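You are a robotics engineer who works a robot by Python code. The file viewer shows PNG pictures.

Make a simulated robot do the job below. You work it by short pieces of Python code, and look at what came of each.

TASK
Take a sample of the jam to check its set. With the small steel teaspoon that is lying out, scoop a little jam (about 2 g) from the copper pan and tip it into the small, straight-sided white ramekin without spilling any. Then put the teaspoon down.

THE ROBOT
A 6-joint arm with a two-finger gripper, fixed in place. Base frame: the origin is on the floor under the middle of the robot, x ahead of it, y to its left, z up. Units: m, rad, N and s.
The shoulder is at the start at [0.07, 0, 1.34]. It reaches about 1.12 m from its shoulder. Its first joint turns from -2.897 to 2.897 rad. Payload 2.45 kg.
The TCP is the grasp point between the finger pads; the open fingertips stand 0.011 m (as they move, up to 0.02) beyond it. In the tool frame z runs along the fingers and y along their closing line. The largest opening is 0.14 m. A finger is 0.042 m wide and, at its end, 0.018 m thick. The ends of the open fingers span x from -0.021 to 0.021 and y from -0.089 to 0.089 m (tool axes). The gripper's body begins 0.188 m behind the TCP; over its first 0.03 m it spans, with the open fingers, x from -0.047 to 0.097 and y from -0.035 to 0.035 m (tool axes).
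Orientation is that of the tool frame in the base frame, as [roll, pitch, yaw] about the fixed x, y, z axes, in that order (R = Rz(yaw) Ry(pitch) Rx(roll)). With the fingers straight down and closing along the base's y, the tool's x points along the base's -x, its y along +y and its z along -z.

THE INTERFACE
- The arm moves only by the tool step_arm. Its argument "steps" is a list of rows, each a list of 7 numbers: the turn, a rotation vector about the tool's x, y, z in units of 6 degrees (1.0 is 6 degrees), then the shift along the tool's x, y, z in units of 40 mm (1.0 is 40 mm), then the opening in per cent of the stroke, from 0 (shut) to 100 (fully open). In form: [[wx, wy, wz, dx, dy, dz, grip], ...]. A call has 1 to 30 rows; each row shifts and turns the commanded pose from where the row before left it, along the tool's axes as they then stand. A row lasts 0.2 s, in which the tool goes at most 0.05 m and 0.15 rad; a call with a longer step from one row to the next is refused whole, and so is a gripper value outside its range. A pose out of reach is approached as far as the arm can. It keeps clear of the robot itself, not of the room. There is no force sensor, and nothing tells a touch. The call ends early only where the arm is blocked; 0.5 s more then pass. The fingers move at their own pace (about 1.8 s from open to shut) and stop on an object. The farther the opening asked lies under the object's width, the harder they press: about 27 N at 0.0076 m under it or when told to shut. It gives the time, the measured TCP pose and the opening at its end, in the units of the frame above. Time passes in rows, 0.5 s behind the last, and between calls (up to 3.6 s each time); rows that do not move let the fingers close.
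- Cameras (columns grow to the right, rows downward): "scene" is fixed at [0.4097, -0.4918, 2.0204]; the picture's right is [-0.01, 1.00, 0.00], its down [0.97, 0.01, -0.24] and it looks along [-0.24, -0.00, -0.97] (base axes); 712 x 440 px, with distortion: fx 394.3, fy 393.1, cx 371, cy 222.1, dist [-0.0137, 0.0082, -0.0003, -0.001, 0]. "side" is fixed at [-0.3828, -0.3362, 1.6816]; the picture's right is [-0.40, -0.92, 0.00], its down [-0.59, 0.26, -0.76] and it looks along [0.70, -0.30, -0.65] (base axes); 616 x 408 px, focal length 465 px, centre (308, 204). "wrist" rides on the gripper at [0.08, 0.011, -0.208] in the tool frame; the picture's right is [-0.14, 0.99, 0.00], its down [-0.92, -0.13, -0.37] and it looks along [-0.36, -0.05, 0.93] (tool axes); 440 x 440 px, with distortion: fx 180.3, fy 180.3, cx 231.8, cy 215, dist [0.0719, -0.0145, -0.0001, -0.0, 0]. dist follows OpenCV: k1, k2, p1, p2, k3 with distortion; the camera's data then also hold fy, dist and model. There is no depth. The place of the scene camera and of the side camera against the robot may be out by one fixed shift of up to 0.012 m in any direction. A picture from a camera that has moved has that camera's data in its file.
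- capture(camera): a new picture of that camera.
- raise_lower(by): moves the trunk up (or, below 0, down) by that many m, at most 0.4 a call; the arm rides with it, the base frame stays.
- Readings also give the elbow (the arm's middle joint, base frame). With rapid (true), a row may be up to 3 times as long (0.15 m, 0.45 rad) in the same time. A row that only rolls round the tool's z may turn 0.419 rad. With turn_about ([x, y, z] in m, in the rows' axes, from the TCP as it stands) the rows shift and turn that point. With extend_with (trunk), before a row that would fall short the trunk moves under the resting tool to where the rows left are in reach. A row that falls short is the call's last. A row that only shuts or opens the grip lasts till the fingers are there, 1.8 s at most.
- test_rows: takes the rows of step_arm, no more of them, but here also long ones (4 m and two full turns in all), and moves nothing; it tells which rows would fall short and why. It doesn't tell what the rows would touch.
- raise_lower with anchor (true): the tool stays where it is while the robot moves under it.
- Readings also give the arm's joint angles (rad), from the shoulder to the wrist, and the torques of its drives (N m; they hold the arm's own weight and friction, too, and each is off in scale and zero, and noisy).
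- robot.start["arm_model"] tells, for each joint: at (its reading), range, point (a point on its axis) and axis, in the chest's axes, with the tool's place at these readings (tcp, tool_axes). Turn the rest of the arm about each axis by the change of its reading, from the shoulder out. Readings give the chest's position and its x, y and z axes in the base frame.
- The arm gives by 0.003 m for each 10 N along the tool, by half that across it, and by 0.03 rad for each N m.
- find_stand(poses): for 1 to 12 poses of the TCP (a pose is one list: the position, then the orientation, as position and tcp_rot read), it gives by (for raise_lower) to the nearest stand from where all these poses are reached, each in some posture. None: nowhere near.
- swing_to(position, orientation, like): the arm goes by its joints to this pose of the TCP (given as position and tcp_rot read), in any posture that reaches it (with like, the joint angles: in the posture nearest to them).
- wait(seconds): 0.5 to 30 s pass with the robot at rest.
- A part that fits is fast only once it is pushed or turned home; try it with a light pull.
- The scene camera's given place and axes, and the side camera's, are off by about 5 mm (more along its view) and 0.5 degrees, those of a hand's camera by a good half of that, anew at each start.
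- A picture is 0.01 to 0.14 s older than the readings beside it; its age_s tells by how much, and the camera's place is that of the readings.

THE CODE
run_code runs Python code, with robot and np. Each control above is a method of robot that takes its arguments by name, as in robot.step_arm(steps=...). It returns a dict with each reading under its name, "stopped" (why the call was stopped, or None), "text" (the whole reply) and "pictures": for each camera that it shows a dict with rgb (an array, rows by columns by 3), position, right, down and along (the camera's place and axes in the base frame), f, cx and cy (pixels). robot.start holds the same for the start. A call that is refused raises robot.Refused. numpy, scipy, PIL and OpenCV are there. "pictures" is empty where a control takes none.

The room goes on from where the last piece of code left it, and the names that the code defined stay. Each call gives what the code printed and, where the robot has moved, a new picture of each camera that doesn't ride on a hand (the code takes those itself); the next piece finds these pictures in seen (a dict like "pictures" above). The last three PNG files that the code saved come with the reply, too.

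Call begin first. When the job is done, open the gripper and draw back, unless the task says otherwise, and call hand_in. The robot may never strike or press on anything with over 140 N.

Request:
begin()

```text
The code runs in /workdir/runs/start0.
clock: 0.0
position: [0.3681, -0.3568, 1.343]
tcp_rot: [3.141, 0.001, 3.141]
finger_gap: 0.1401
joint angles: [0.873, 0.12, 0.0, 1.777, 0.0, 1.244, -0.871]
joint torques: [-1.43, -16.17, 0.66, -10.87, 0.21, -0.08, 0.04]
elbow: [0.1284, -0.0692, 1.7493]
trunk travel left (down, up): [-0.15, 0.08]
chest position: [0.0394, -0.0011, 1.3399]
chest axes: [[1.0, -0.0004, 0.0], [0.0004, 1.0, 0.0], [0.0, 0.0, 1.0]]
at 0 s; pictures: scene, side
```

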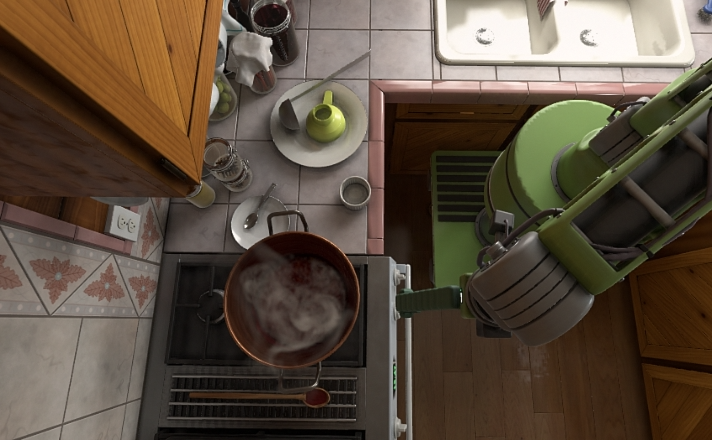

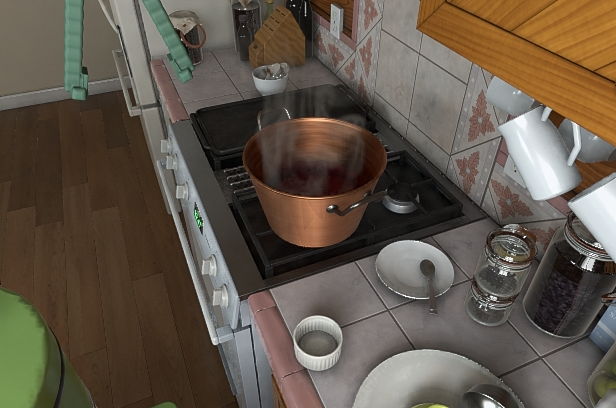

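```python
import json
from PIL import Image
s=robot.start
for k,v in s.items():
    if k!='pictures': print(k, v)
for k,p in s['pictures'].items():
    print(k,{a:b for a,b in p.items() if a!='rgb'})
def up(p,box,name,sc=4):
    im=Image.fromarray(p['rgb'] if isinstance(p,dict) else p)
    if box: im=im.crop(box)
    im=im.resize((int(im.width*sc),int(im.height*sc)),Image.BICUBIC)
    im.save(name)
up(s['pictures']['scene'],(200,150,420,400),'a.png',4)
up(s['pictures']['side'],(230,100,530,400),'b.png',3.5)
r=robot.capture(camera='wrist')
print({a:b for a,b in r['pictures']['wrist'].items() if a!='rgb'})
up(r['pictures']['wrist'],None,'c.png',2)
```

```text
stopped None
text clock: 0.0
position: [0.3681, -0.3568, 1.343]
tcp_rot: [3.141, 0.001, 3.141]
finger_gap: 0.1401
joint angles: [0.873, 0.12, 0.0, 1.777, 0.0, 1.244, -0.871]
joint torques: [-1.43, -16.17, 0.66, -10.87, 0.21, -0.08, 0.04]
elbow: [0.1284, -0.0692, 1.7493]
trunk travel left (down, up): [-0.15, 0.08]
chest position: [0.0394, -0.0011, 1.3399]
chest axes: [[1.0, -0.0004, 0.0], [0.0004, 1.0, 0.0], [0.0, 0.0, 1.0]]
clock 0.0
position [0.3681, -0.3568, 1.343]
tcp_rot [3.141, 0.001, 3.141]
finger_gap 0.1401
joint angles [0.873, 0.12, 0.0, 1.777, 0.0, 1.244, -0.871]
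joint torques [-1.43, -16.17, 0.66, -10.87, 0.21, -0.08, 0.04]
elbow [0.1284, -0.0692, 1.7493]
trunk travel left (down, up) [-0.15, 0.08]
chest position [0.0394, -0.0011, 1.3399]
chest axes [[1.0, -0.0004, 0.0], [0.0004, 1.0, 0.0], [0.0, 0.0, 1.0]]
arm_model {'at': [0.87197, 0.11956, 0.0, 1.77744, 0.0, 1.24459, -0.87144], 'range': [[-2.86234, 2.86234], [-1.46608, 2.05949], [0.0, 0.0], [0.03491, 2.56563], [-2.86234, 2.86234], [-2.00713, 2.00713], [-3.00197, 3.00197]], 'point': [[0.03, 0.0, -0.175], [0.03, 0.0, 0.0], [0.0396, -0.0114, 0.1239], [0.0875, -0.0684, 0.4083], [0.1707, -0.1674, 0.4068], [0.3298, -0.3567, 0.3231], [0.3298, -0.3567, 0.2531]], 'axis': [[0.0, 0.0, -1.0], [0.7655, 0.6434, 0.0], [0.0, 0.0, 0.0], [0.7655, 0.6434, 0.0], [0.6094, -0.7252, -0.3205], [0.7655, 0.6434, 0.0], [-0.0001, 0.0, -1.0]], 'slides': [False, False, False, False, False, False, False], 'tcp': [0.3298, -0.3567, 0.0031], 'tool_axes': [[-1.0, 0.0004, 0.0001], [0.0004, 1.0, 0.0], [-0.0001, 0.0, -1.0]]}
scene {'position': array([ 0.4097, -0.4918,  2.0204]), 'right': array([-0.0064,  1.    ,  0.    ]), 'down': array([ 0.9697,  0.0062, -0.2442]), 'along': array([-0.2442, -0.0016, -0.9697]), 'f': 394.3, 'cx': 371.0, 'cy': 222.1, 'fy': 393.1, 'dist': array([-0.0137,  0.0082, -0.0003, -0.001 ,  0.    ]), 'model': 'radial', 'age_s': 0.096}
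wrist {'position': array([ 0.2888, -0.3456,  1.5512]), 'right': array([ 1.378e-01,  9.905e-01, -2.000e-04]), 'down': array([ 0.9208, -0.128 ,  0.3684]), 'along': array([ 0.3649, -0.0509, -0.9297]), 'f': 180.3, 'cx': 231.8, 'cy': 215.0, 'fy': 180.3, 'dist': array([ 0.0719, -0.0145, -0.0001, -0.    ,  0.    ]), 'model': 'radial', 'age_s': 0.026}
side {'position': array([-0.3828, -0.3362,  1.6816]), 'right': array([-0.3967, -0.918 ,  0.    ]), 'down': array([-0.5926,  0.2561, -0.7637]), 'along': array([ 0.7011, -0.303 , -0.6455]), 'f': 464.8, 'cx': 308.0, 'cy': 204.0, 'age_s': 0.052}
{'position': array([ 0.2888, -0.3456,  1.5512]), 'right': array([ 1.378e-01,  9.905e-01, -2.000e-04]), 'down': array([ 0.9208, -0.128 ,  0.3684]), 'along': array([ 0.3649, -0.0509, -0.9297]), 'f': 180.3, 'cx': 231.8, 'cy': 215.0, 'fy': 180.3, 'dist': array([ 0.0719, -0.0145, -0.0001, -0.    ,  0.    ]), 'model': 'radial', 'age_s': 0.026}
at 0 s; pictures: a.png, b.png, c.png
```

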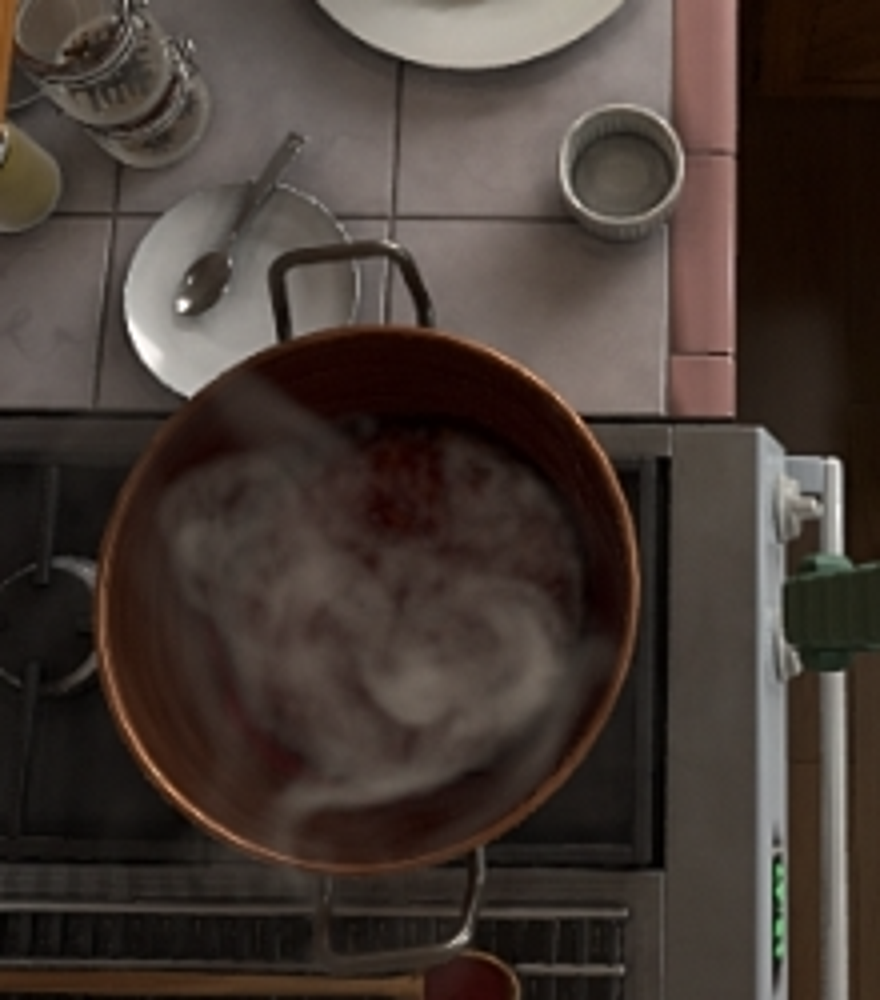

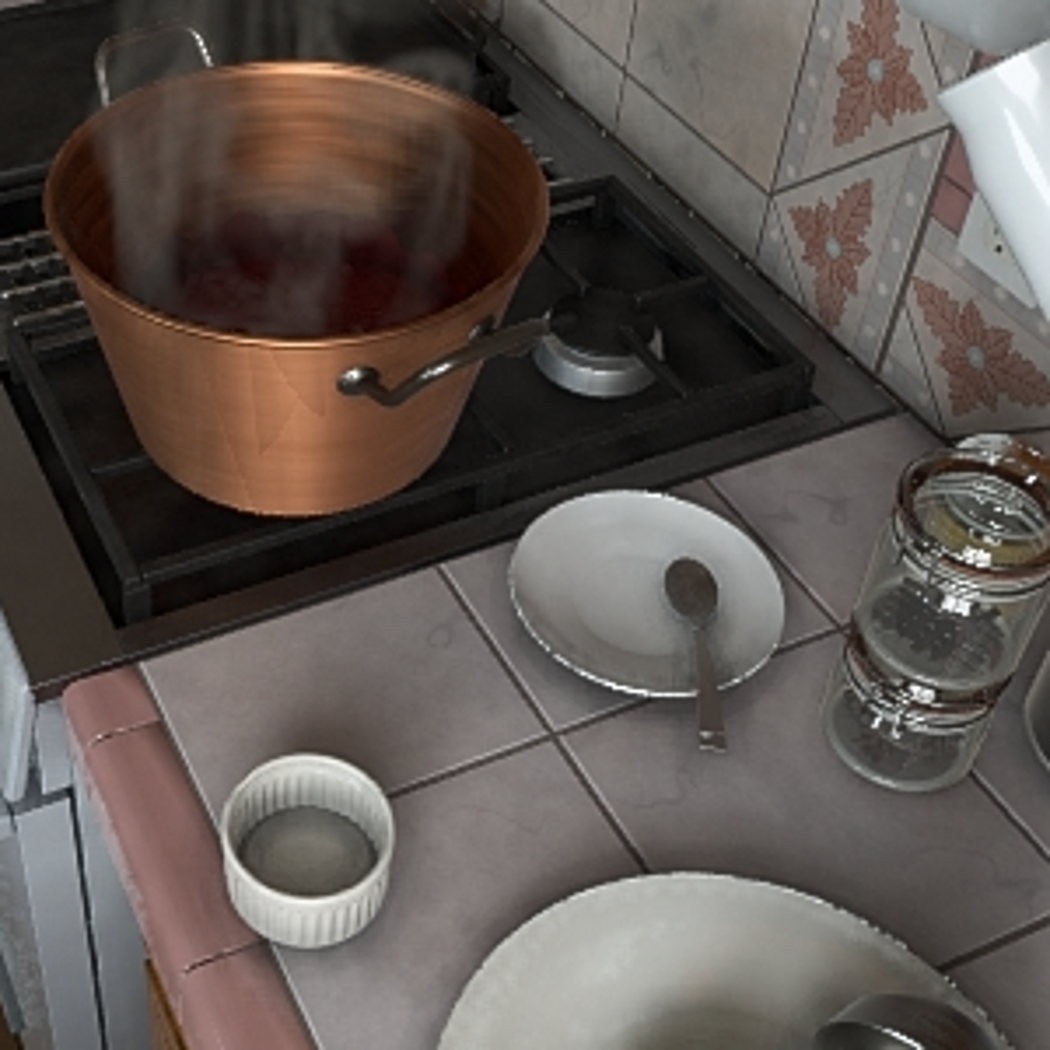

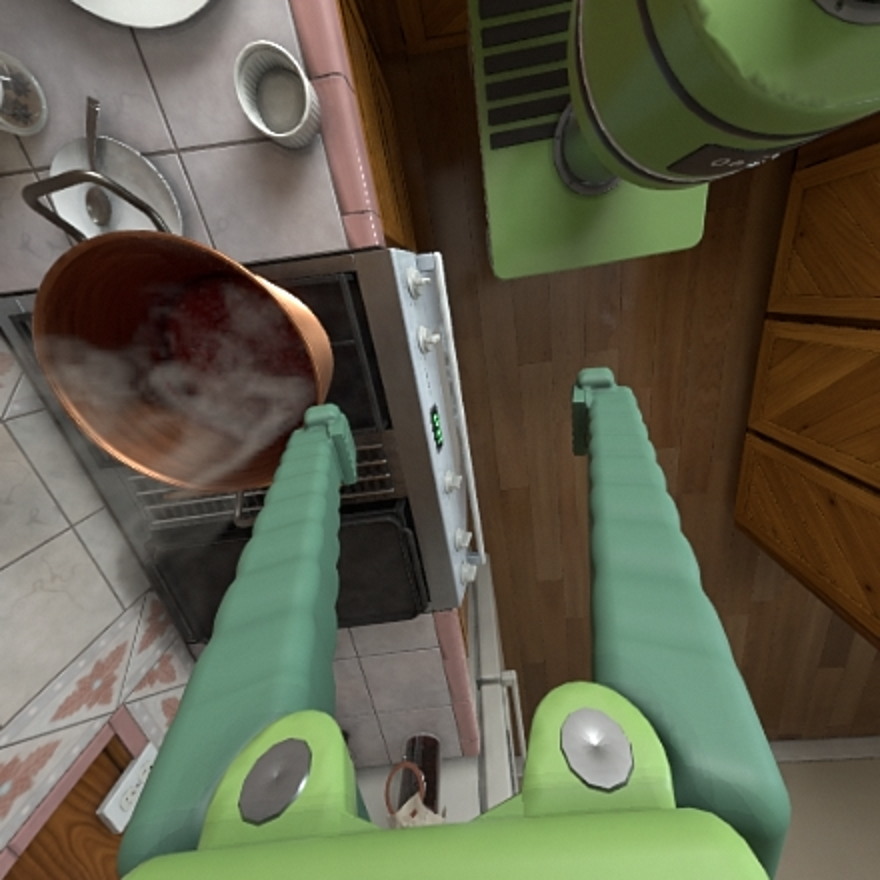

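```python
import cv2
from scipy.spatial.transform import Rotation as Rot
from scipy.optimize import least_squares
np.set_printoptions(precision=4,suppress=True)
def KD(p):
    K=np.array([[p['f'],0,p['cx']],[0,p.get('fy',p['f']),p['cy']],[0,0,1.]])
    D=np.array(p.get('dist',np.zeros(5)),float)
    return K,D
def camR(p): return np.array([p['right'],p['down'],p['along']],float)
def ray(p,uv):
    K,D=KD(p)
    n=cv2.undistortPointsIter(np.array([[uv]],float),K,D,None,None,(3,100,1e-9))[0,0]
    d=camR(p).T@np.array([n[0],n[1],1]);return np.array(p['position'],float),d/np.linalg.norm(d)
def proj(p,X):
    K,D=KD(p);X=np.atleast_2d(X).astype(float)
    c=(X-p['position'])@camR(p).T
    return cv2.projectPoints(c,np.zeros(3),np.zeros(3),K,D)[0][:,0]
def tri(*obs):
    A=np.zeros((3,3));b=np.zeros(3)
    for p,uv in obs:
        o,d=ray(p,uv);M=np.eye(3)-np.outer(d,d);A+=M;b+=M@o
    X=np.linalg.solve(A,b)
    return X,[ (proj(p,X)[0]-uv).round(1) for p,uv in obs]
def onz(p,uv,z):
    o,d=ray(p,uv);return o+d*(z-o[2])/d[2]
S0=s['pictures']['scene'];D0=s['pictures']['side'];W0=r['pictures']['wrist']
a=lambda x,y:(200+x/4-.5,150+y/4-.5)
b=lambda x,y:(230+x/3.5-.5,100+y/3.5-.5)
c=lambda x,y:(x/2-.5,y/2-.5)
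print('handle end',tri((S0,a(298,135)),(D0,b(712,750)),(W0,c(93,97))))
print('bowl tip',tri((S0,a(180,313)),(D0,b(686,558)),(W0,c(100,227))))
print('ramekin rim',tri((S0,a(621,166)),(D0,b(308,826)),(W0,c(270,88))))
print('tile cross',tri((S0,a(391,218)),(D0,b(553,735)),(W0,c(178,151))))
print('tile corner',tri((S0,a(668,416)),(D0,b(138,664)),(W0,c(349,249))))
def circ(obs,x0):
    def f(x):
        out=[]
        for p,pts in obs:
            for uv in pts:
                P=onz(p,uv,x[2]);out.append(np.hypot(*(P[:2]-x[:2]))-x[3])
        return out
    q=least_squares(f,x0);return q.x,np.abs(q.fun).max()
print('pan',circ([(S0,[a(*q) for q in [(97,610),(370,326),(639,590),(360,872),(180,410),(560,400),(560,790),(170,790)]]),(D0,[b(*q) for q in [(46,200),(300,63),(548,205),(300,345),(120,100),(480,110),(130,303),(480,297)]]),(W0,[c(*q) for q in [(34,320),(130,231),(318,390),(210,490),(90,445),(250,275)]])],[0.3,-0.7,1.1,0.14]))
print('ram',circ([(S0,[a(*q) for q in [(559,166),(621,104),(684,166),(621,228)]]),(D0,[b(*q) for q in [(222,830),(308,754),(394,826),(308,899)]])],[0.1,-0.5,.95,0.04]))
print('saucer',circ([(S0,[a(*q) for q in [(124,295),(240,182),(360,290),(165,385)]]),(D0,[b(*q) for q in [(509,580),(625,490),(785,605),(660,697)]])],[0.1,-0.8,.95,0.07]))
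```

```text
handle end (array([ 0.0222, -0.7734,  0.947 ]), [array([ 0.1, -1.1]), array([ 0.7, -0.7]), array([1.7, 1.7])])
bowl tip (array([ 0.1533, -0.8485,  0.938 ]), [array([ 0.7, -0.9]), array([ 0.9, -0.2]), array([0.8, 1.4])])
ramekin rim (array([ 0.0507, -0.5424,  0.9739]), [array([-1., -2.]), array([ 0.3, -1.2]), array([2.8, 2.6])])
tile cross (array([ 0.0778, -0.7078,  0.9265]), [array([-0.1, -1.2]), array([ 0.3, -0.5]), array([1.3, 1.5])])
tile corner (array([ 0.2196, -0.5088,  0.9269]), [array([-1.1, -2.1]), array([ 0.2, -0.6]), array([1.8, 1.8])])
pan (array([ 0.3539, -0.6685,  1.1385,  0.1476]), np.float64(0.011586646880616086))
ram (array([ 0.0539, -0.5412,  0.9685,  0.0441]), np.float64(0.002294677653944574))
saucer (array([ 0.1413, -0.8073,  0.9411,  0.083 ]), np.float64(0.001103600440469657))
at 0 s; pictures: none, as the robot has not moved
```

```python
up(S0,(0,0,420,300),'a.png',2.5)
up(D0,(380,0,616,408),'b.png',2.5)
print(tri((S0,(188,196)),(D0,(418,29))))
print('jar top',tri((S0,(218,152)),(D0,(514,240))))
for z in (1.35,1.4,1.45): print(onz(S0,(188,196),z),onz(D0,(418,29),z),onz(S0,(220,40),z),onz(D0,(615,122),z))
```

```text
(array([ 0.2185, -0.7836,  1.4226]), [array([0.4, 0.2]), array([ 0.5, -0.3])])
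jar top (array([ 0.0012, -0.8798,  1.1176]), [array([-2.6, -1.6]), array([-4.1,  1.2])])
[ 0.1948 -0.8199  1.35  ] [ 0.3864 -0.9075  1.35  ] [-0.1322 -0.7957  1.35  ] [-0.0299 -0.9559  1.35  ]
[ 0.2108 -0.7955  1.4   ] [ 0.2704 -0.8213  1.4   ] [-0.0918 -0.773   1.4   ] [-0.0831 -0.8625  1.4   ]
[ 0.2268 -0.771   1.45  ] [ 0.1544 -0.7352  1.45  ] [-0.0514 -0.7504  1.45  ] [-0.1363 -0.769   1.45  ]
at 0 s; pictures: a.png, b.png
```

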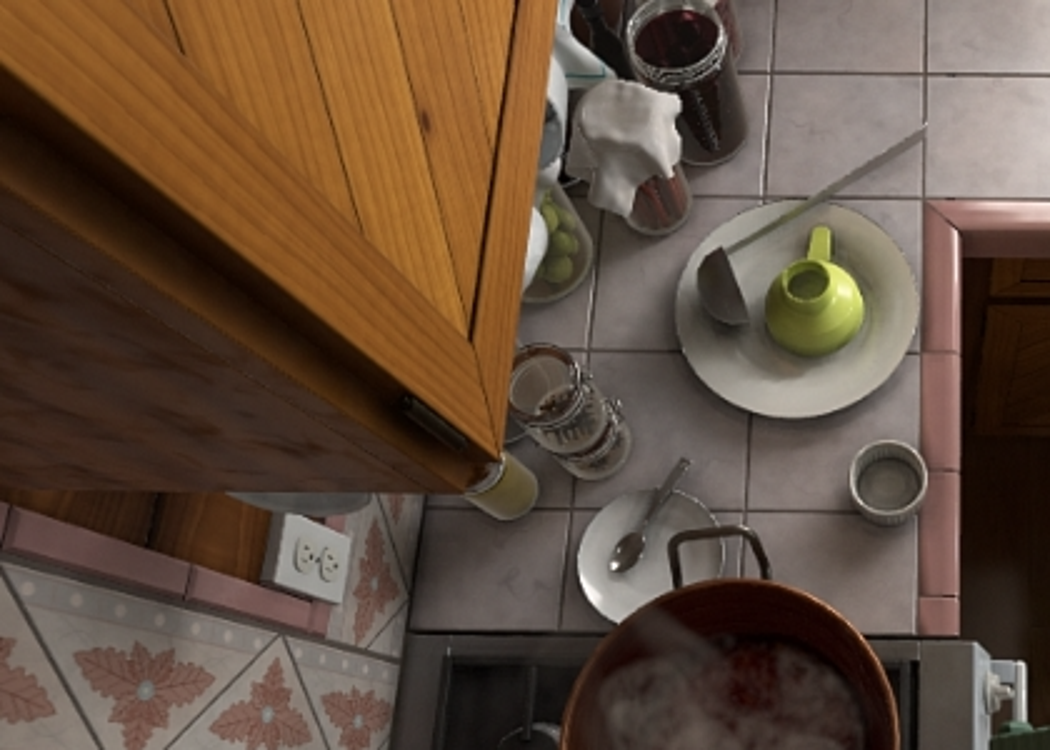

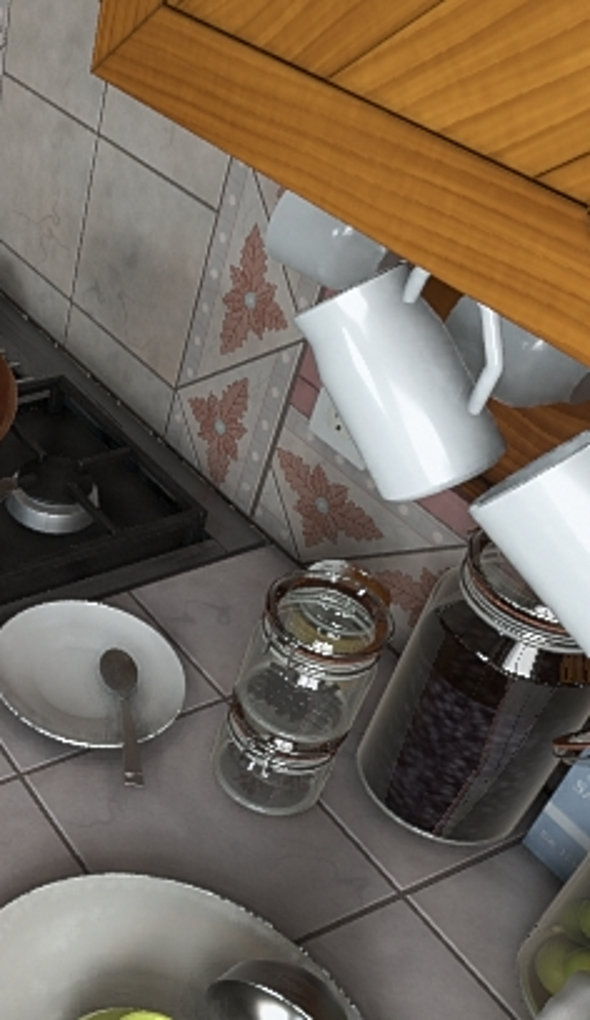

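```python
state={'r':s,'grip':100}
def pose(r=None):
    r=r or state['r']
    return np.array(r['position'],float),Rot.from_euler('xyz',r['tcp_rot']).as_matrix()
def Rtool(az,lean=0,roll=0):
    # tool x points to azimuth az (deg); lean>0: body leans back (fingers point forward); roll about the horizontal az axis
    R0=np.array([[1,0,0],[0,-1,0],[0,0,-1.]])
    return Rot.from_euler('z',az,degrees=True).as_matrix()@Rot.from_euler('x',roll,degrees=True).as_matrix()@Rot.from_euler('y',-lean,degrees=True).as_matrix()@R0
def rows_from(poses,grip,start=None):
    p,R=start or pose();rows=[]
    for i,(q,Q) in enumerate(poses):
        w=Rot.from_matrix(R.T@Q).as_rotvec()/np.radians(6);d=R.T@(q-p)/0.04
        rows.append([*map(float,w),*map(float,d),float(grip)]);p,R=q,Q
    return rows
def interp(p0,R0,p1,R1,v=0.03,w=0.1,n=None,off=np.zeros(3),smooth=True):
    rv=Rot.from_matrix(R0.T@R1).as_rotvec();p1=np.array(p1,float)
    a0=p0+R0@off;a1=p1+R1@off
    k=1.5 if smooth else 1
    if n is None: n=max(1,int(np.ceil(k*max(np.linalg.norm(p1-p0)/v,np.linalg.norm(a1-a0)/v,np.linalg.norm(rv)/w))))
    out=[]
    for i in range(1,n+1):
        t=i/n
        if smooth:t=t*t*(3-2*t)
        R=R0@Rot.from_rotvec(rv*t).as_matrix();out.append((a0+(a1-a0)*t-R@off,R))
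    return out
def show(r):
    print('t',r['clock'],'pos',r['position'],'rot',r['tcp_rot'],'gap',r['finger_gap'],'stopped',r['stopped']);print('  q',r['joint angles'],'tau',r['joint torques'],'elbow',r['elbow'],'chest',r['chest position'][2])
def run(rows):
    for i in range(0,len(rows),30):
        r=robot.step_arm(steps=rows[i:i+30]);state['r']=r;state['grip']=rows[min(i+29,len(rows)-1)][6]
        if r['stopped']: print(r['text']);break
    show(r);return r
def go(p,R,grip=None,test=False,**k):
    g=state['grip'] if grip is None else grip
    rows=rows_from(interp(*pose(),p,R,**k),g)
    if test:
        print(robot.test_rows(steps=rows[:30])['text']);return
    r=run(rows)
    p2,R2=pose();print('  err',p2-p,np.degrees(Rot.from_matrix(R2@R.T).as_rotvec()))
    return r
def cap(c='wrist'): return robot.capture(camera=c)['pictures'][c]
print(Rtool(-30,30))
go(np.array([0.25,-0.45,1.30]),Rtool(60),v=0.04,w=0.14)
go(np.array([0.13,-0.55,1.22]),Rtool(-30,10),v=0.04,w=0.14)
W1=cap();up(W1,None,'c.png',2)
```

```text
[[ 0.75  -0.5    0.433]
 [-0.433 -0.866 -0.25 ]
 [ 0.5    0.    -0.866]]
t 5.1 pos [0.2512, -0.4487, 1.3015] rot [3.141, -0.001, 1.045] gap 0.1401 stopped None
  q [1.187, 0.19, 0.0, 1.799, 0.0, 1.152, 0.909] tau [-0.89, -18.29, 1.16, -10.06, 0.18, -0.02, -0.06] elbow [0.1148, -0.108, 1.7395] chest 1.3399
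  err [0.0012 0.0013 0.0015] [ 0.0326 -0.0581 -0.1259]
t 8.9 pos [0.1293, -0.5516, 1.2197] rot [-3.139, -0.171, -0.518] gap 0.1401 stopped None
  q [1.546, 0.36, 0.0, 1.801, 0.187, 0.902, 2.002] tau [-1.43, -22.27, 1.17, -9.36, 0.37, -0.3, -0.01] elbow [0.0741, -0.1848, 1.7138] chest 1.3399
  err [-0.0007 -0.0016 -0.0003] [0.2277 0.1028 0.3463]
at 9 s; pictures: scene, side, c.png
```

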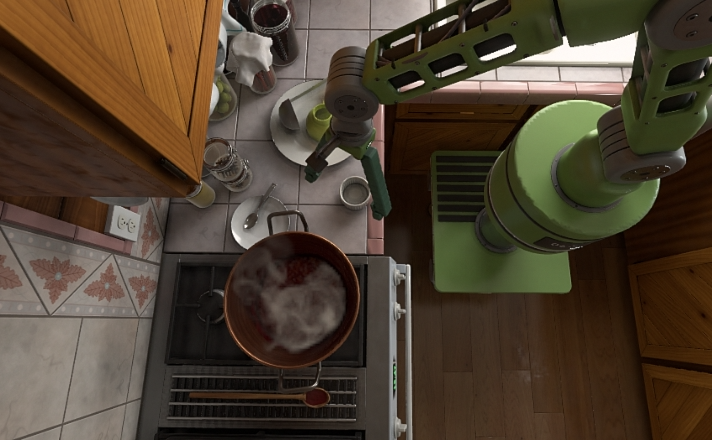

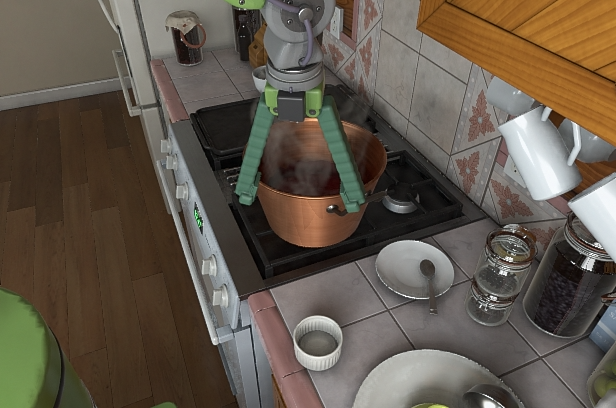

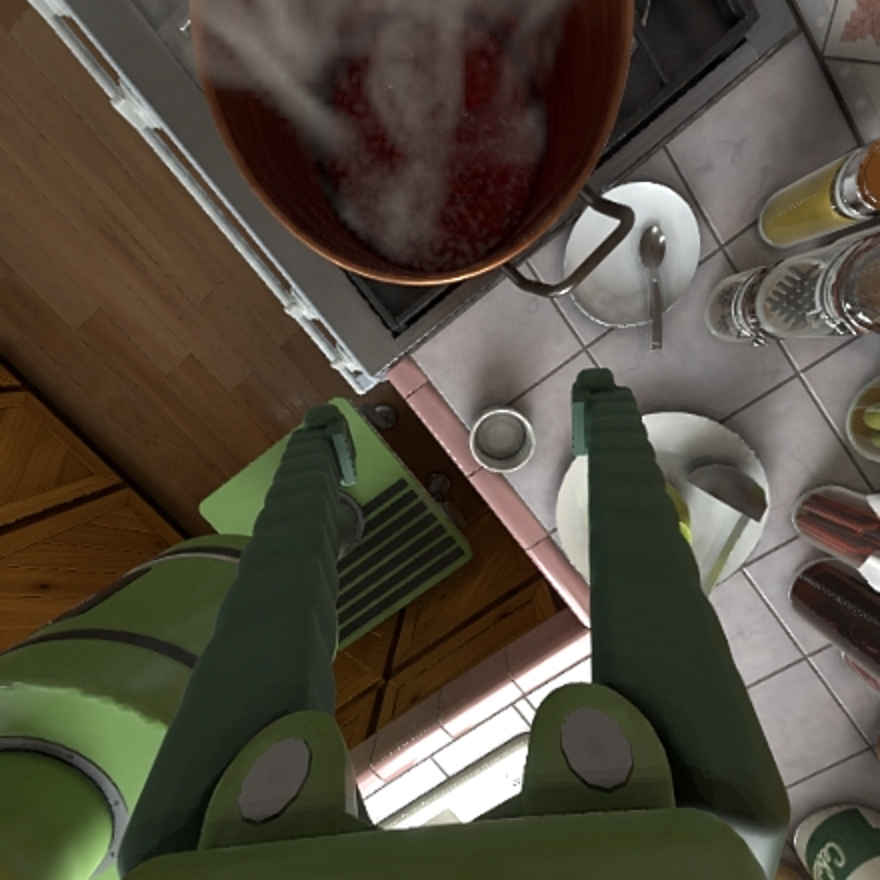

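```python
up(seen['side'],(200,0,400,230),'a.png',4)
run([[0,0,0,0,0,0,0]])
W2=cap();up(W2,None,'c.png',2)
D2=cap('side');up(D2,(200,0,400,230),'b.png',4)
p,R=pose()
print(proj(D2,[p,p+R[:,2]*0.02]),proj(W2,[p,p+R[:,2]*0.02]))
```

```text
t 11.0 pos [0.1295, -0.5516, 1.2198] rot [-3.139, -0.171, -0.519] gap 0.0 stopped None
  q [1.546, 0.36, 0.0, 1.801, 0.187, 0.901, 2.004] tau [-1.72, -21.3, 0.9, -9.59, 0.41, -0.23, 0.07] elbow [0.0748, -0.1827, 1.716] chest 1.3399
[[304.4669 200.0912]
 [304.7455 208.2759]] [[230.471  214.4477]
 [230.5346 209.0175]]
at 11 s; pictures: scene, side, a.png, c.png, b.png
```

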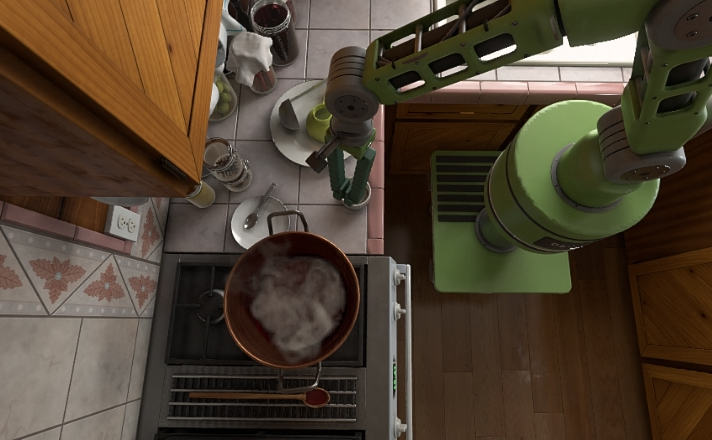

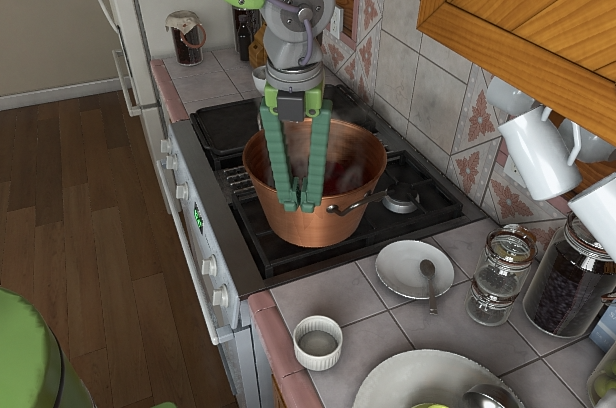

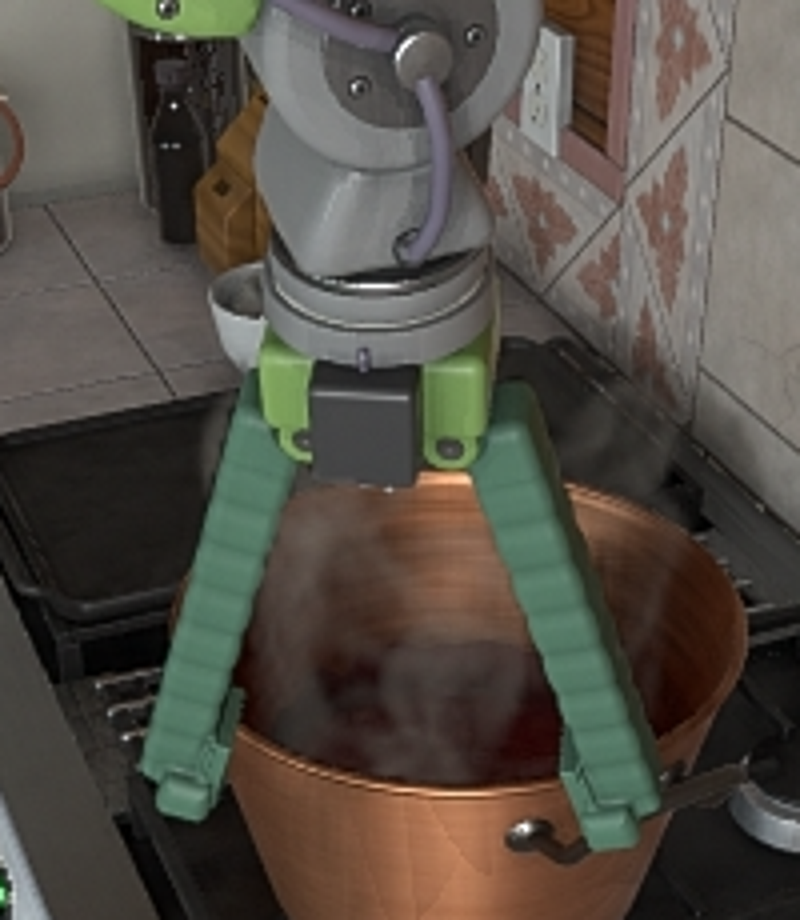

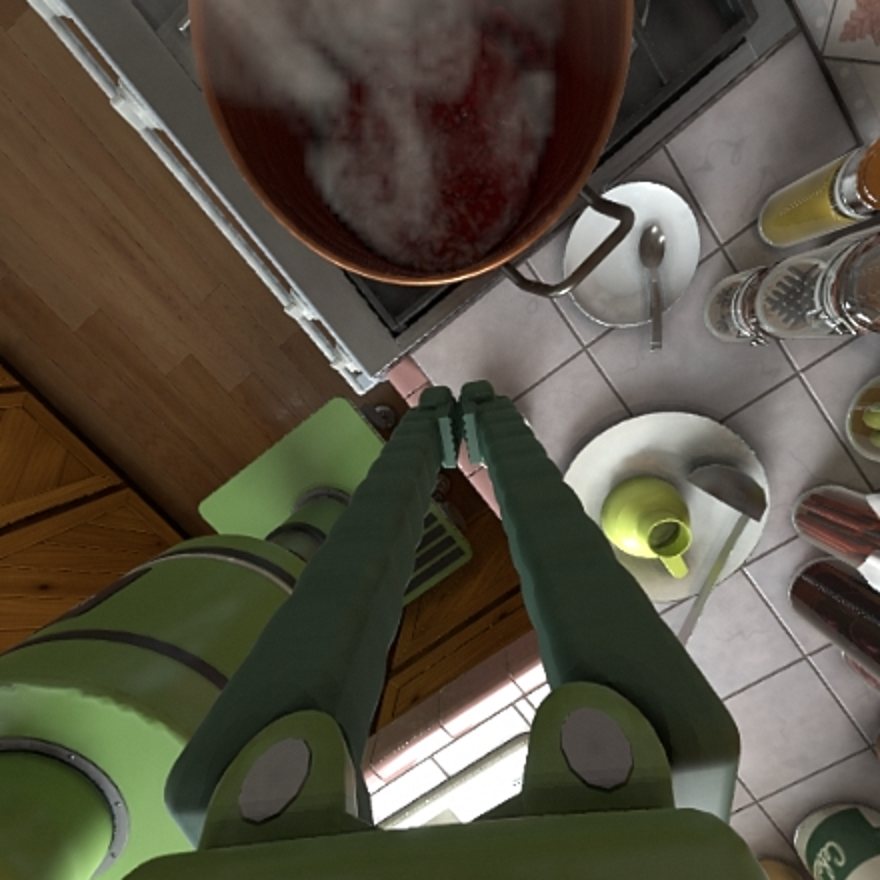

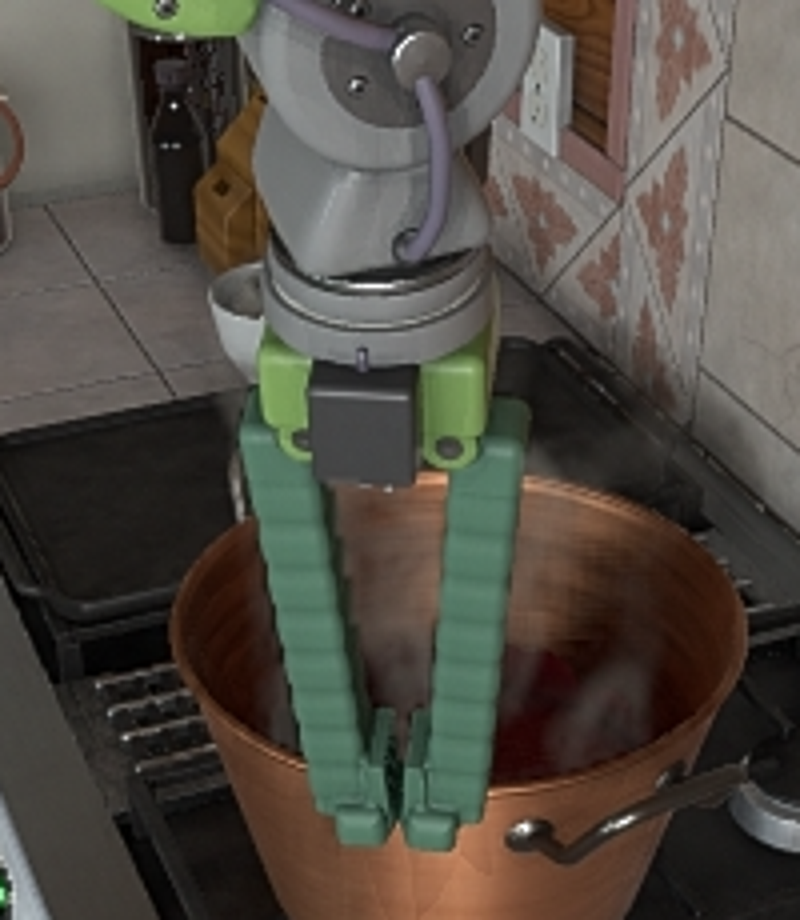

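```python
go(np.array([0.04,-0.62,1.12]),Rtool(-30,25),grip=30)
W3=cap();up(W3,None,'a.png',2)
go(np.array([0.02,-0.72,1.03]),Rtool(-30,28),grip=30)
W4=cap();up(W4,None,'b.png',2)
```

```text
t 13.0 pos [0.0398, -0.6228, 1.1197] rot [3.137, -0.439, -0.522] gap 0.0415 stopped None
  q [1.829, 0.621, 0.0, 1.744, 0.637, 0.759, 1.37] tau [-2.51, -26.58, 0.8, -8.74, 0.8, 0.04, -0.02] elbow [0.0008, -0.2637, 1.6551] chest 1.3399
  err [-0.0002 -0.0028 -0.0003] [-0.2828 -0.0134 -0.0199]
t 14.7 pos [0.0205, -0.7168, 1.0295] rot [-3.135, -0.487, -0.523] gap 0.0415 stopped None
  q [1.843, 0.953, 0.0, 1.379, 0.681, 0.81, 1.34] tau [-0.88, -33.06, 1.55, -9.29, 0.7, 0.13, 0.04] elbow [-0.0287, -0.3483, 1.5514] chest 1.3399
  err [ 0.0005  0.0032 -0.0005] [ 0.3375 -0.0828  0.2114]
at 15 s; pictures: scene, side, a.png, b.png
```

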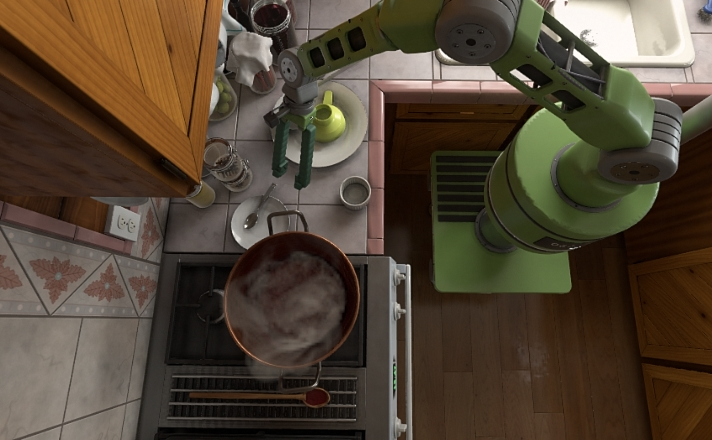

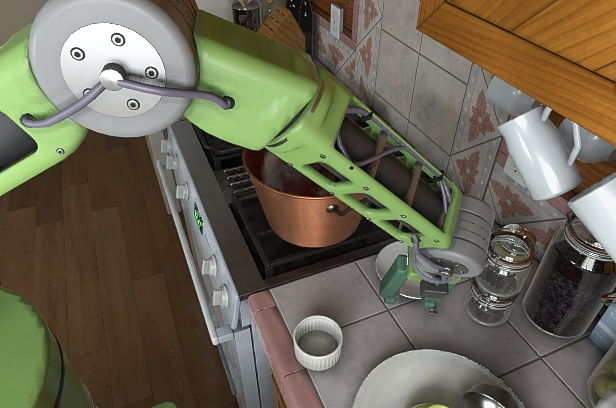

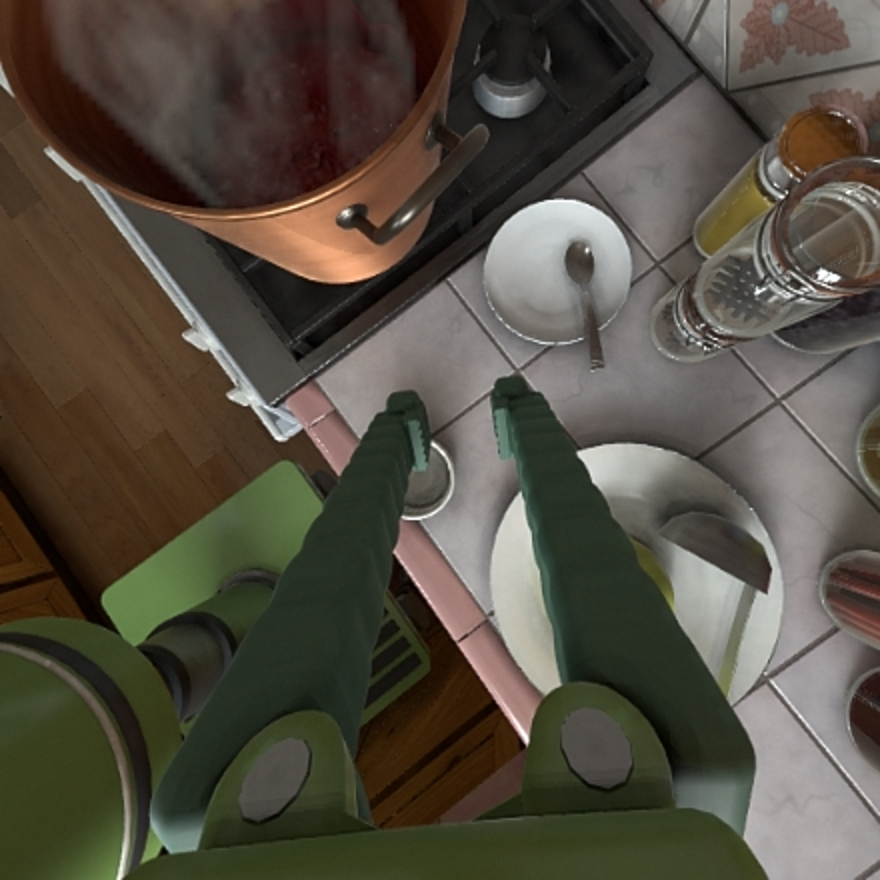

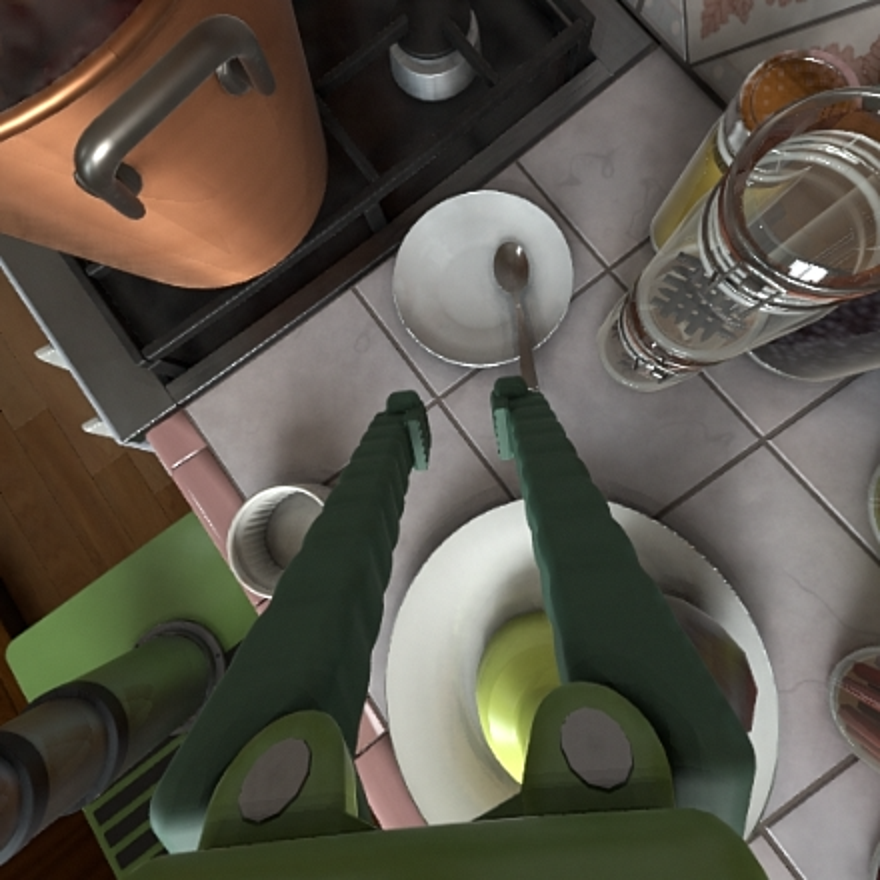

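```python
go(np.array([0.015,-0.768,1.01]),Rtool(-30,28),grip=30)
W5=cap()
def crop(p,cx,cy,h,sc):
    im=Image.fromarray(p['rgb']).crop((cx-h,cy-h,cx+h,cy+h)).resize((2*h*sc,2*h*sc),Image.BICUBIC);return im
def sheet(items,name,cols=2):
    w,h=items[0].size;rows=(len(items)+cols-1)//cols
    im=Image.new('RGB',(w*cols,h*rows))
    for i,t in enumerate(items): im.paste(t,((i%cols)*w,(i//cols)*h))
    im.save(name)
up(W5,None,'a.png',2)
sheet([crop(W2,315,145,50,6),crop(W3,285,150,50,6),crop(W4,250,160,50,6),crop(W5,225,165,50,6)],'b.png')
```

```text
t 15.8 pos [0.0164, -0.7675, 1.01] rot [3.141, -0.49, -0.53] gap 0.0415 stopped None
  q [1.831, 1.091, 0.0, 1.143, 0.634, 0.874, 1.435] tau [-0.96, -34.01, 0.7, -10.23, 0.87, 0.0, 0.05] elbow [-0.0303, -0.3734, 1.4997] chest 1.3399
  err [0.0014 0.0005 0.    ] [-0.0636 -0.0497 -0.3827]
at 16 s; pictures: scene, side, a.png, b.png
```

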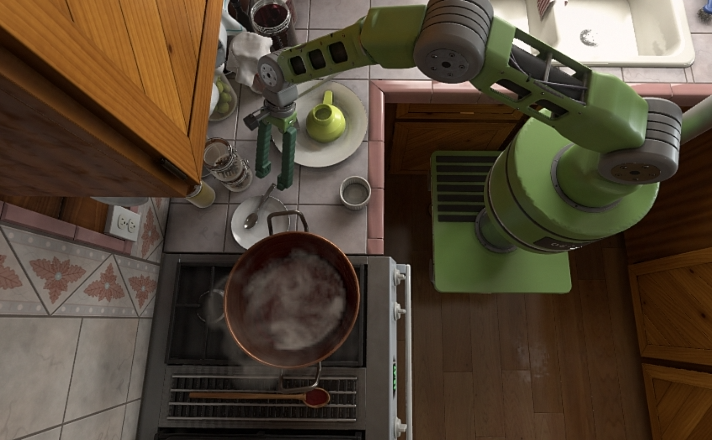

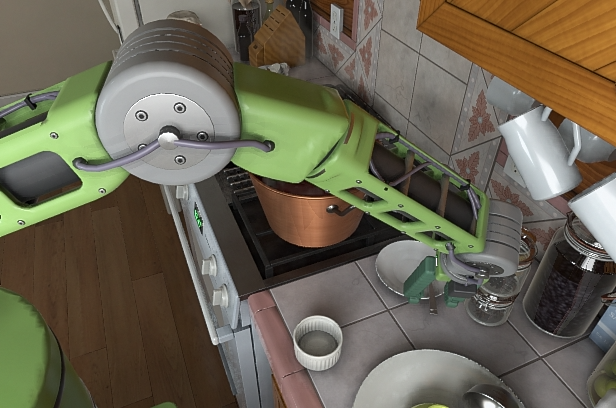

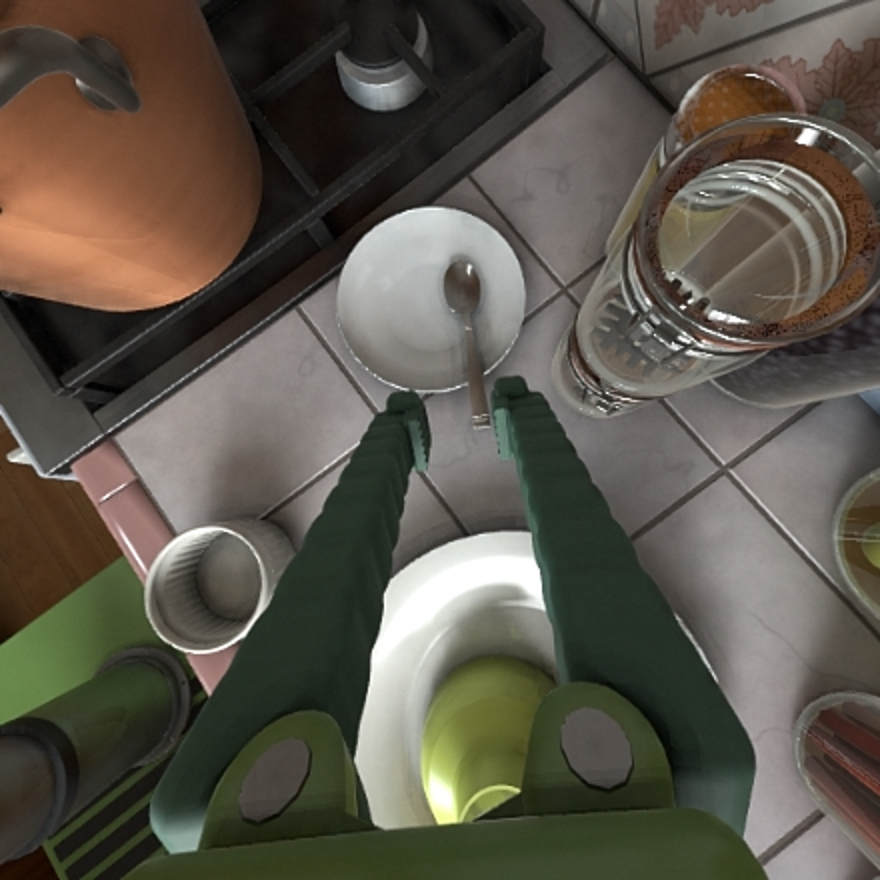

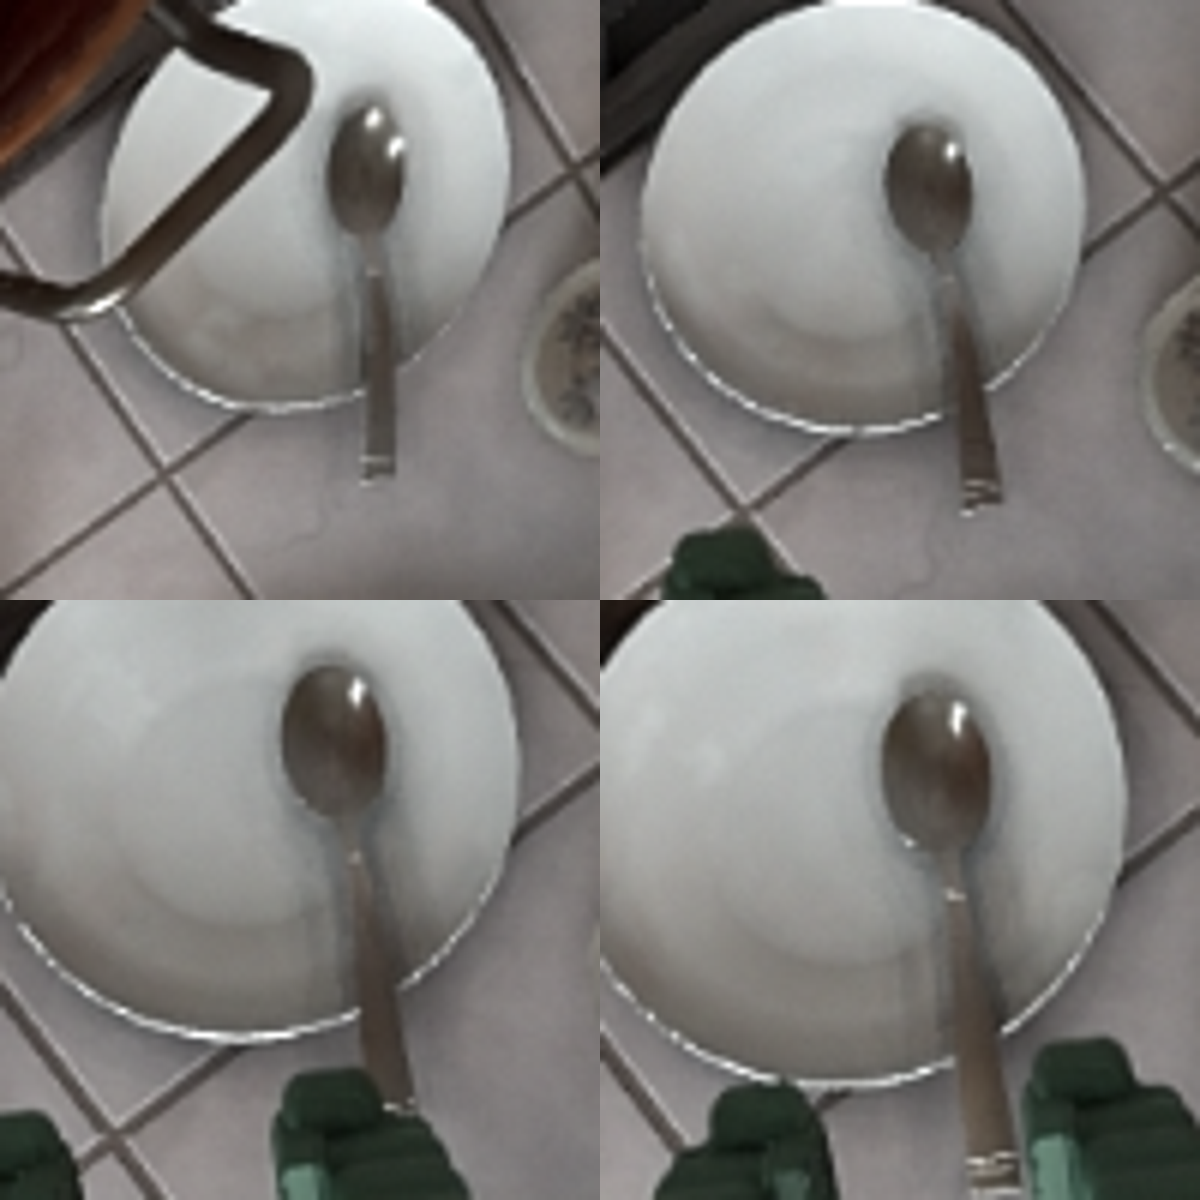

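```python
def cr(cx,cy,h,sc,ox=0,oy=0): return lambda x,y:(cx-h+(x-ox)/sc-.5,cy-h+(y-oy)/sc-.5)
w2=cr(315,145,50,6);w3=cr(285,150,50,6,600,0);w4=cr(250,160,50,6,0,600);w5=cr(225,165,50,6,600,600)
cams={'S':S0,'D':D0,'0':W0,'2':W2,'3':W3,'4':W4,'5':W5}
feat={
'A':{'S':a(391,218),'D':b(553,735),'0':c(178,151),'2':w2(165,473),'3':w3(745,512),'4':w4(115,1138)},
'B':{'S':a(116,214),'D':b(843,630),'2':w2(578,172),'3':w3(1160,192),'4':c(609,270),'5':c(565,288)},
'C':{'S':(589/2.5-.5,351/2.5-.5),'D':(380+402/2.5-.5,892/2.5-.5),'2':c(800,373),'3':c(779,401),'4':c(765,439),'5':c(726,468)},
'corner':{'S':a(668,416),'D':b(138,664),'0':c(349,249),'2':c(411,354),'3':c(313,378),'4':c(183,407),'5':c(110,436)},
'E':{'D':b(439,566),'3':c(447,279),'4':c(355,287),'5':c(298,305)},
'F':{'D':b(706,480),'2':c(666,147),'3':c(581,172),'4':c(517,162),'5':c(470,175)},
'hend':{'S':a(298,135),'D':b(712,750),'0':c(93,97),'2':w2(379,483),'3':w3(982,510),'5':w5(995,1195)},
'tip':{'S':a(180,313),'D':b(686,558),'0':c(100,227),'2':w2(366,103),'3':w3(924,120),'4':w4(328,664),'5':w5(931,686)},
'bowl':{'S':a(204,282),'D':b(691,589),'2':w2(367,171),'3':w3(929,186),'4':w4(333,742),'5':w5(936,770)},
'neck':{'2':w2(373,270),'3':w3(948,280),'4':w4(354,857),'5':w5(954,893)},
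}
def adj(p,x):
    R=camR(p);q=dict(p)
    q['position']=np.array(p['position'])+R.T@x[:3]
    R2=Rot.from_rotvec(x[3:]).as_matrix()@R
    q['right'],q['down'],q['along']=R2;return q
names=list(feat)
X0=np.array([tri(*[(cams[k],uv) for k,uv in feat[n].items()])[0] for n in names])
def getc(x): return {k:adj(p,x[0:6] if k=='S' else x[6:12] if k=='D' else x[12:18]) for k,p in cams.items()}
def f(x):
    cs=getc(x);X=x[18:].reshape(-1,3);out=[]
    for n,P in zip(names,X):
        for k,uv in feat[n].items(): out+=list((proj(cs[k],P)[0]-uv)/0.4)
    out+=list(x[:18]/np.array([.008]*3+[.008]*3+[.008]*3+[.008]*3+[.0025]*3+[.005]*3))
    return np.array(out)
q=least_squares(f,np.r_[np.zeros(18),X0.ravel()],loss='soft_l1');cal=q.x[:18]
print(cal.reshape(3,6),np.sqrt(np.mean(q.fun**2)))
for n,P in zip(names,q.x[18:].reshape(-1,3)):print(n,P)
cS=lambda p:adj(p,cal[:6]);cD=lambda p:adj(p,cal[6:12]);cW=lambda p:adj(p,cal[12:18])
print('jar top',circ([(cW(W5),[c(*q) for q in [(636,240),(700,132),(790,114),(760,348),(670,310),(860,318)]]),(cW(W4),[c(*q) for q in [(718,210),(770,120),(860,88),(760,287),(850,300)]]),(cW(W3),[c(*q) for q in [(768,240),(800,180),(860,155),(820,297)]])],[0,-0.88,1.15,.045]))
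print('cam',W5['position'])
print('saucer',circ([(cW(W5),[c(*q) for q in [(337,300),(430,207),(526,295),(440,392)]]),(cW(W3),[c(*q) for q in [(483,272),(558,199),(633,268),(556,346)]]),(cS(S0),[a(*q) for q in [(124,295),(240,182),(360,290),(165,385)]]),(cD(D0),[b(*q) for q in [(509,580),(625,490),(785,605),(660,697)]])],[0.1,-0.8,.95,0.07]))
```

```text
[[-0.0028 -0.0016  0.0096 -0.0051  0.0035  0.007 ]
 [ 0.0075  0.0055  0.0007  0.0035 -0.0009  0.0016]
 [ 0.0006  0.0004 -0.0004  0.0006 -0.0031  0.0009]] 0.8211705062408207
A [ 0.0718 -0.7157  0.9134]
B [ 0.0713 -0.9172  0.9132]
C [-0.1293 -0.9172  0.9155]
corner [ 0.2147 -0.5147  0.9142]
E [ 0.2132 -0.7164  0.9131]
F [ 0.2117 -0.9165  0.9142]
hend [ 0.0155 -0.78    0.9358]
tip [ 0.1487 -0.8582  0.9241]
bowl [ 0.126  -0.8434  0.9268]
neck [ 0.092  -0.8244  0.9315]
jar top (array([-0.0064, -0.8982,  1.0919,  0.0459]), np.float64(0.0033818315471956656))
cam [-0.0144 -0.7621  1.2302]
saucer (array([ 0.1329, -0.8141,  0.9319,  0.0831]), np.float64(0.0024353178939620773))
at 16 s; pictures: none, as the robot has not moved
```

```python
P=dict(zip(names,q.x[18:].reshape(-1,3)))
h=P['tip']-P['hend'];h[2]=0;h/=np.linalg.norm(h);az=np.degrees(np.arctan2(h[1],h[0]));print(az)
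G=P['hend']+h*0.013;G[2]=0.945;RG=Rtool(az,26)
go(G+[0,0,0.025],RG,grip=25,v=0.015)
W6=cap()
p,R=pose()
print('spoon in tool',[(n,R.T@(P[n]-p)) for n in ('hend','tip')])
print(proj(cW(W6),[P['hend'],P['tip'],P['bowl']]))
sheet([crop(W6,230,180,70,7)],'a.png',1)
up(S0,(385,270,485,340),'b.png',8)
```

```text
-30.418803228051544
t 17.2 pos [0.0253, -0.7895, 0.9713] rot [3.141, -0.458, -0.527] gap 0.035 stopped None
  q [1.801, 1.204, 0.0, 0.997, 0.578, 0.885, 1.508] tau [-1.43, -36.41, 1.17, -9.77, 0.86, -0.11, 0.01] elbow [-0.0214, -0.3926, 1.4506] chest 1.3399
  err [-0.0014 -0.0029  0.0013] [-0.1482 -0.1931  0.209 ]
spoon in tool [('hend', array([-0.0276, -0.0033,  0.026 ])), ('tip', array([ 0.1058, -0.0027,  0.1048]))]
[[230.5157 223.1734]
 [219.0156 123.5104]
 [220.0478 140.0512]]
at 17 s; pictures: scene, side, a.png, b.png
```

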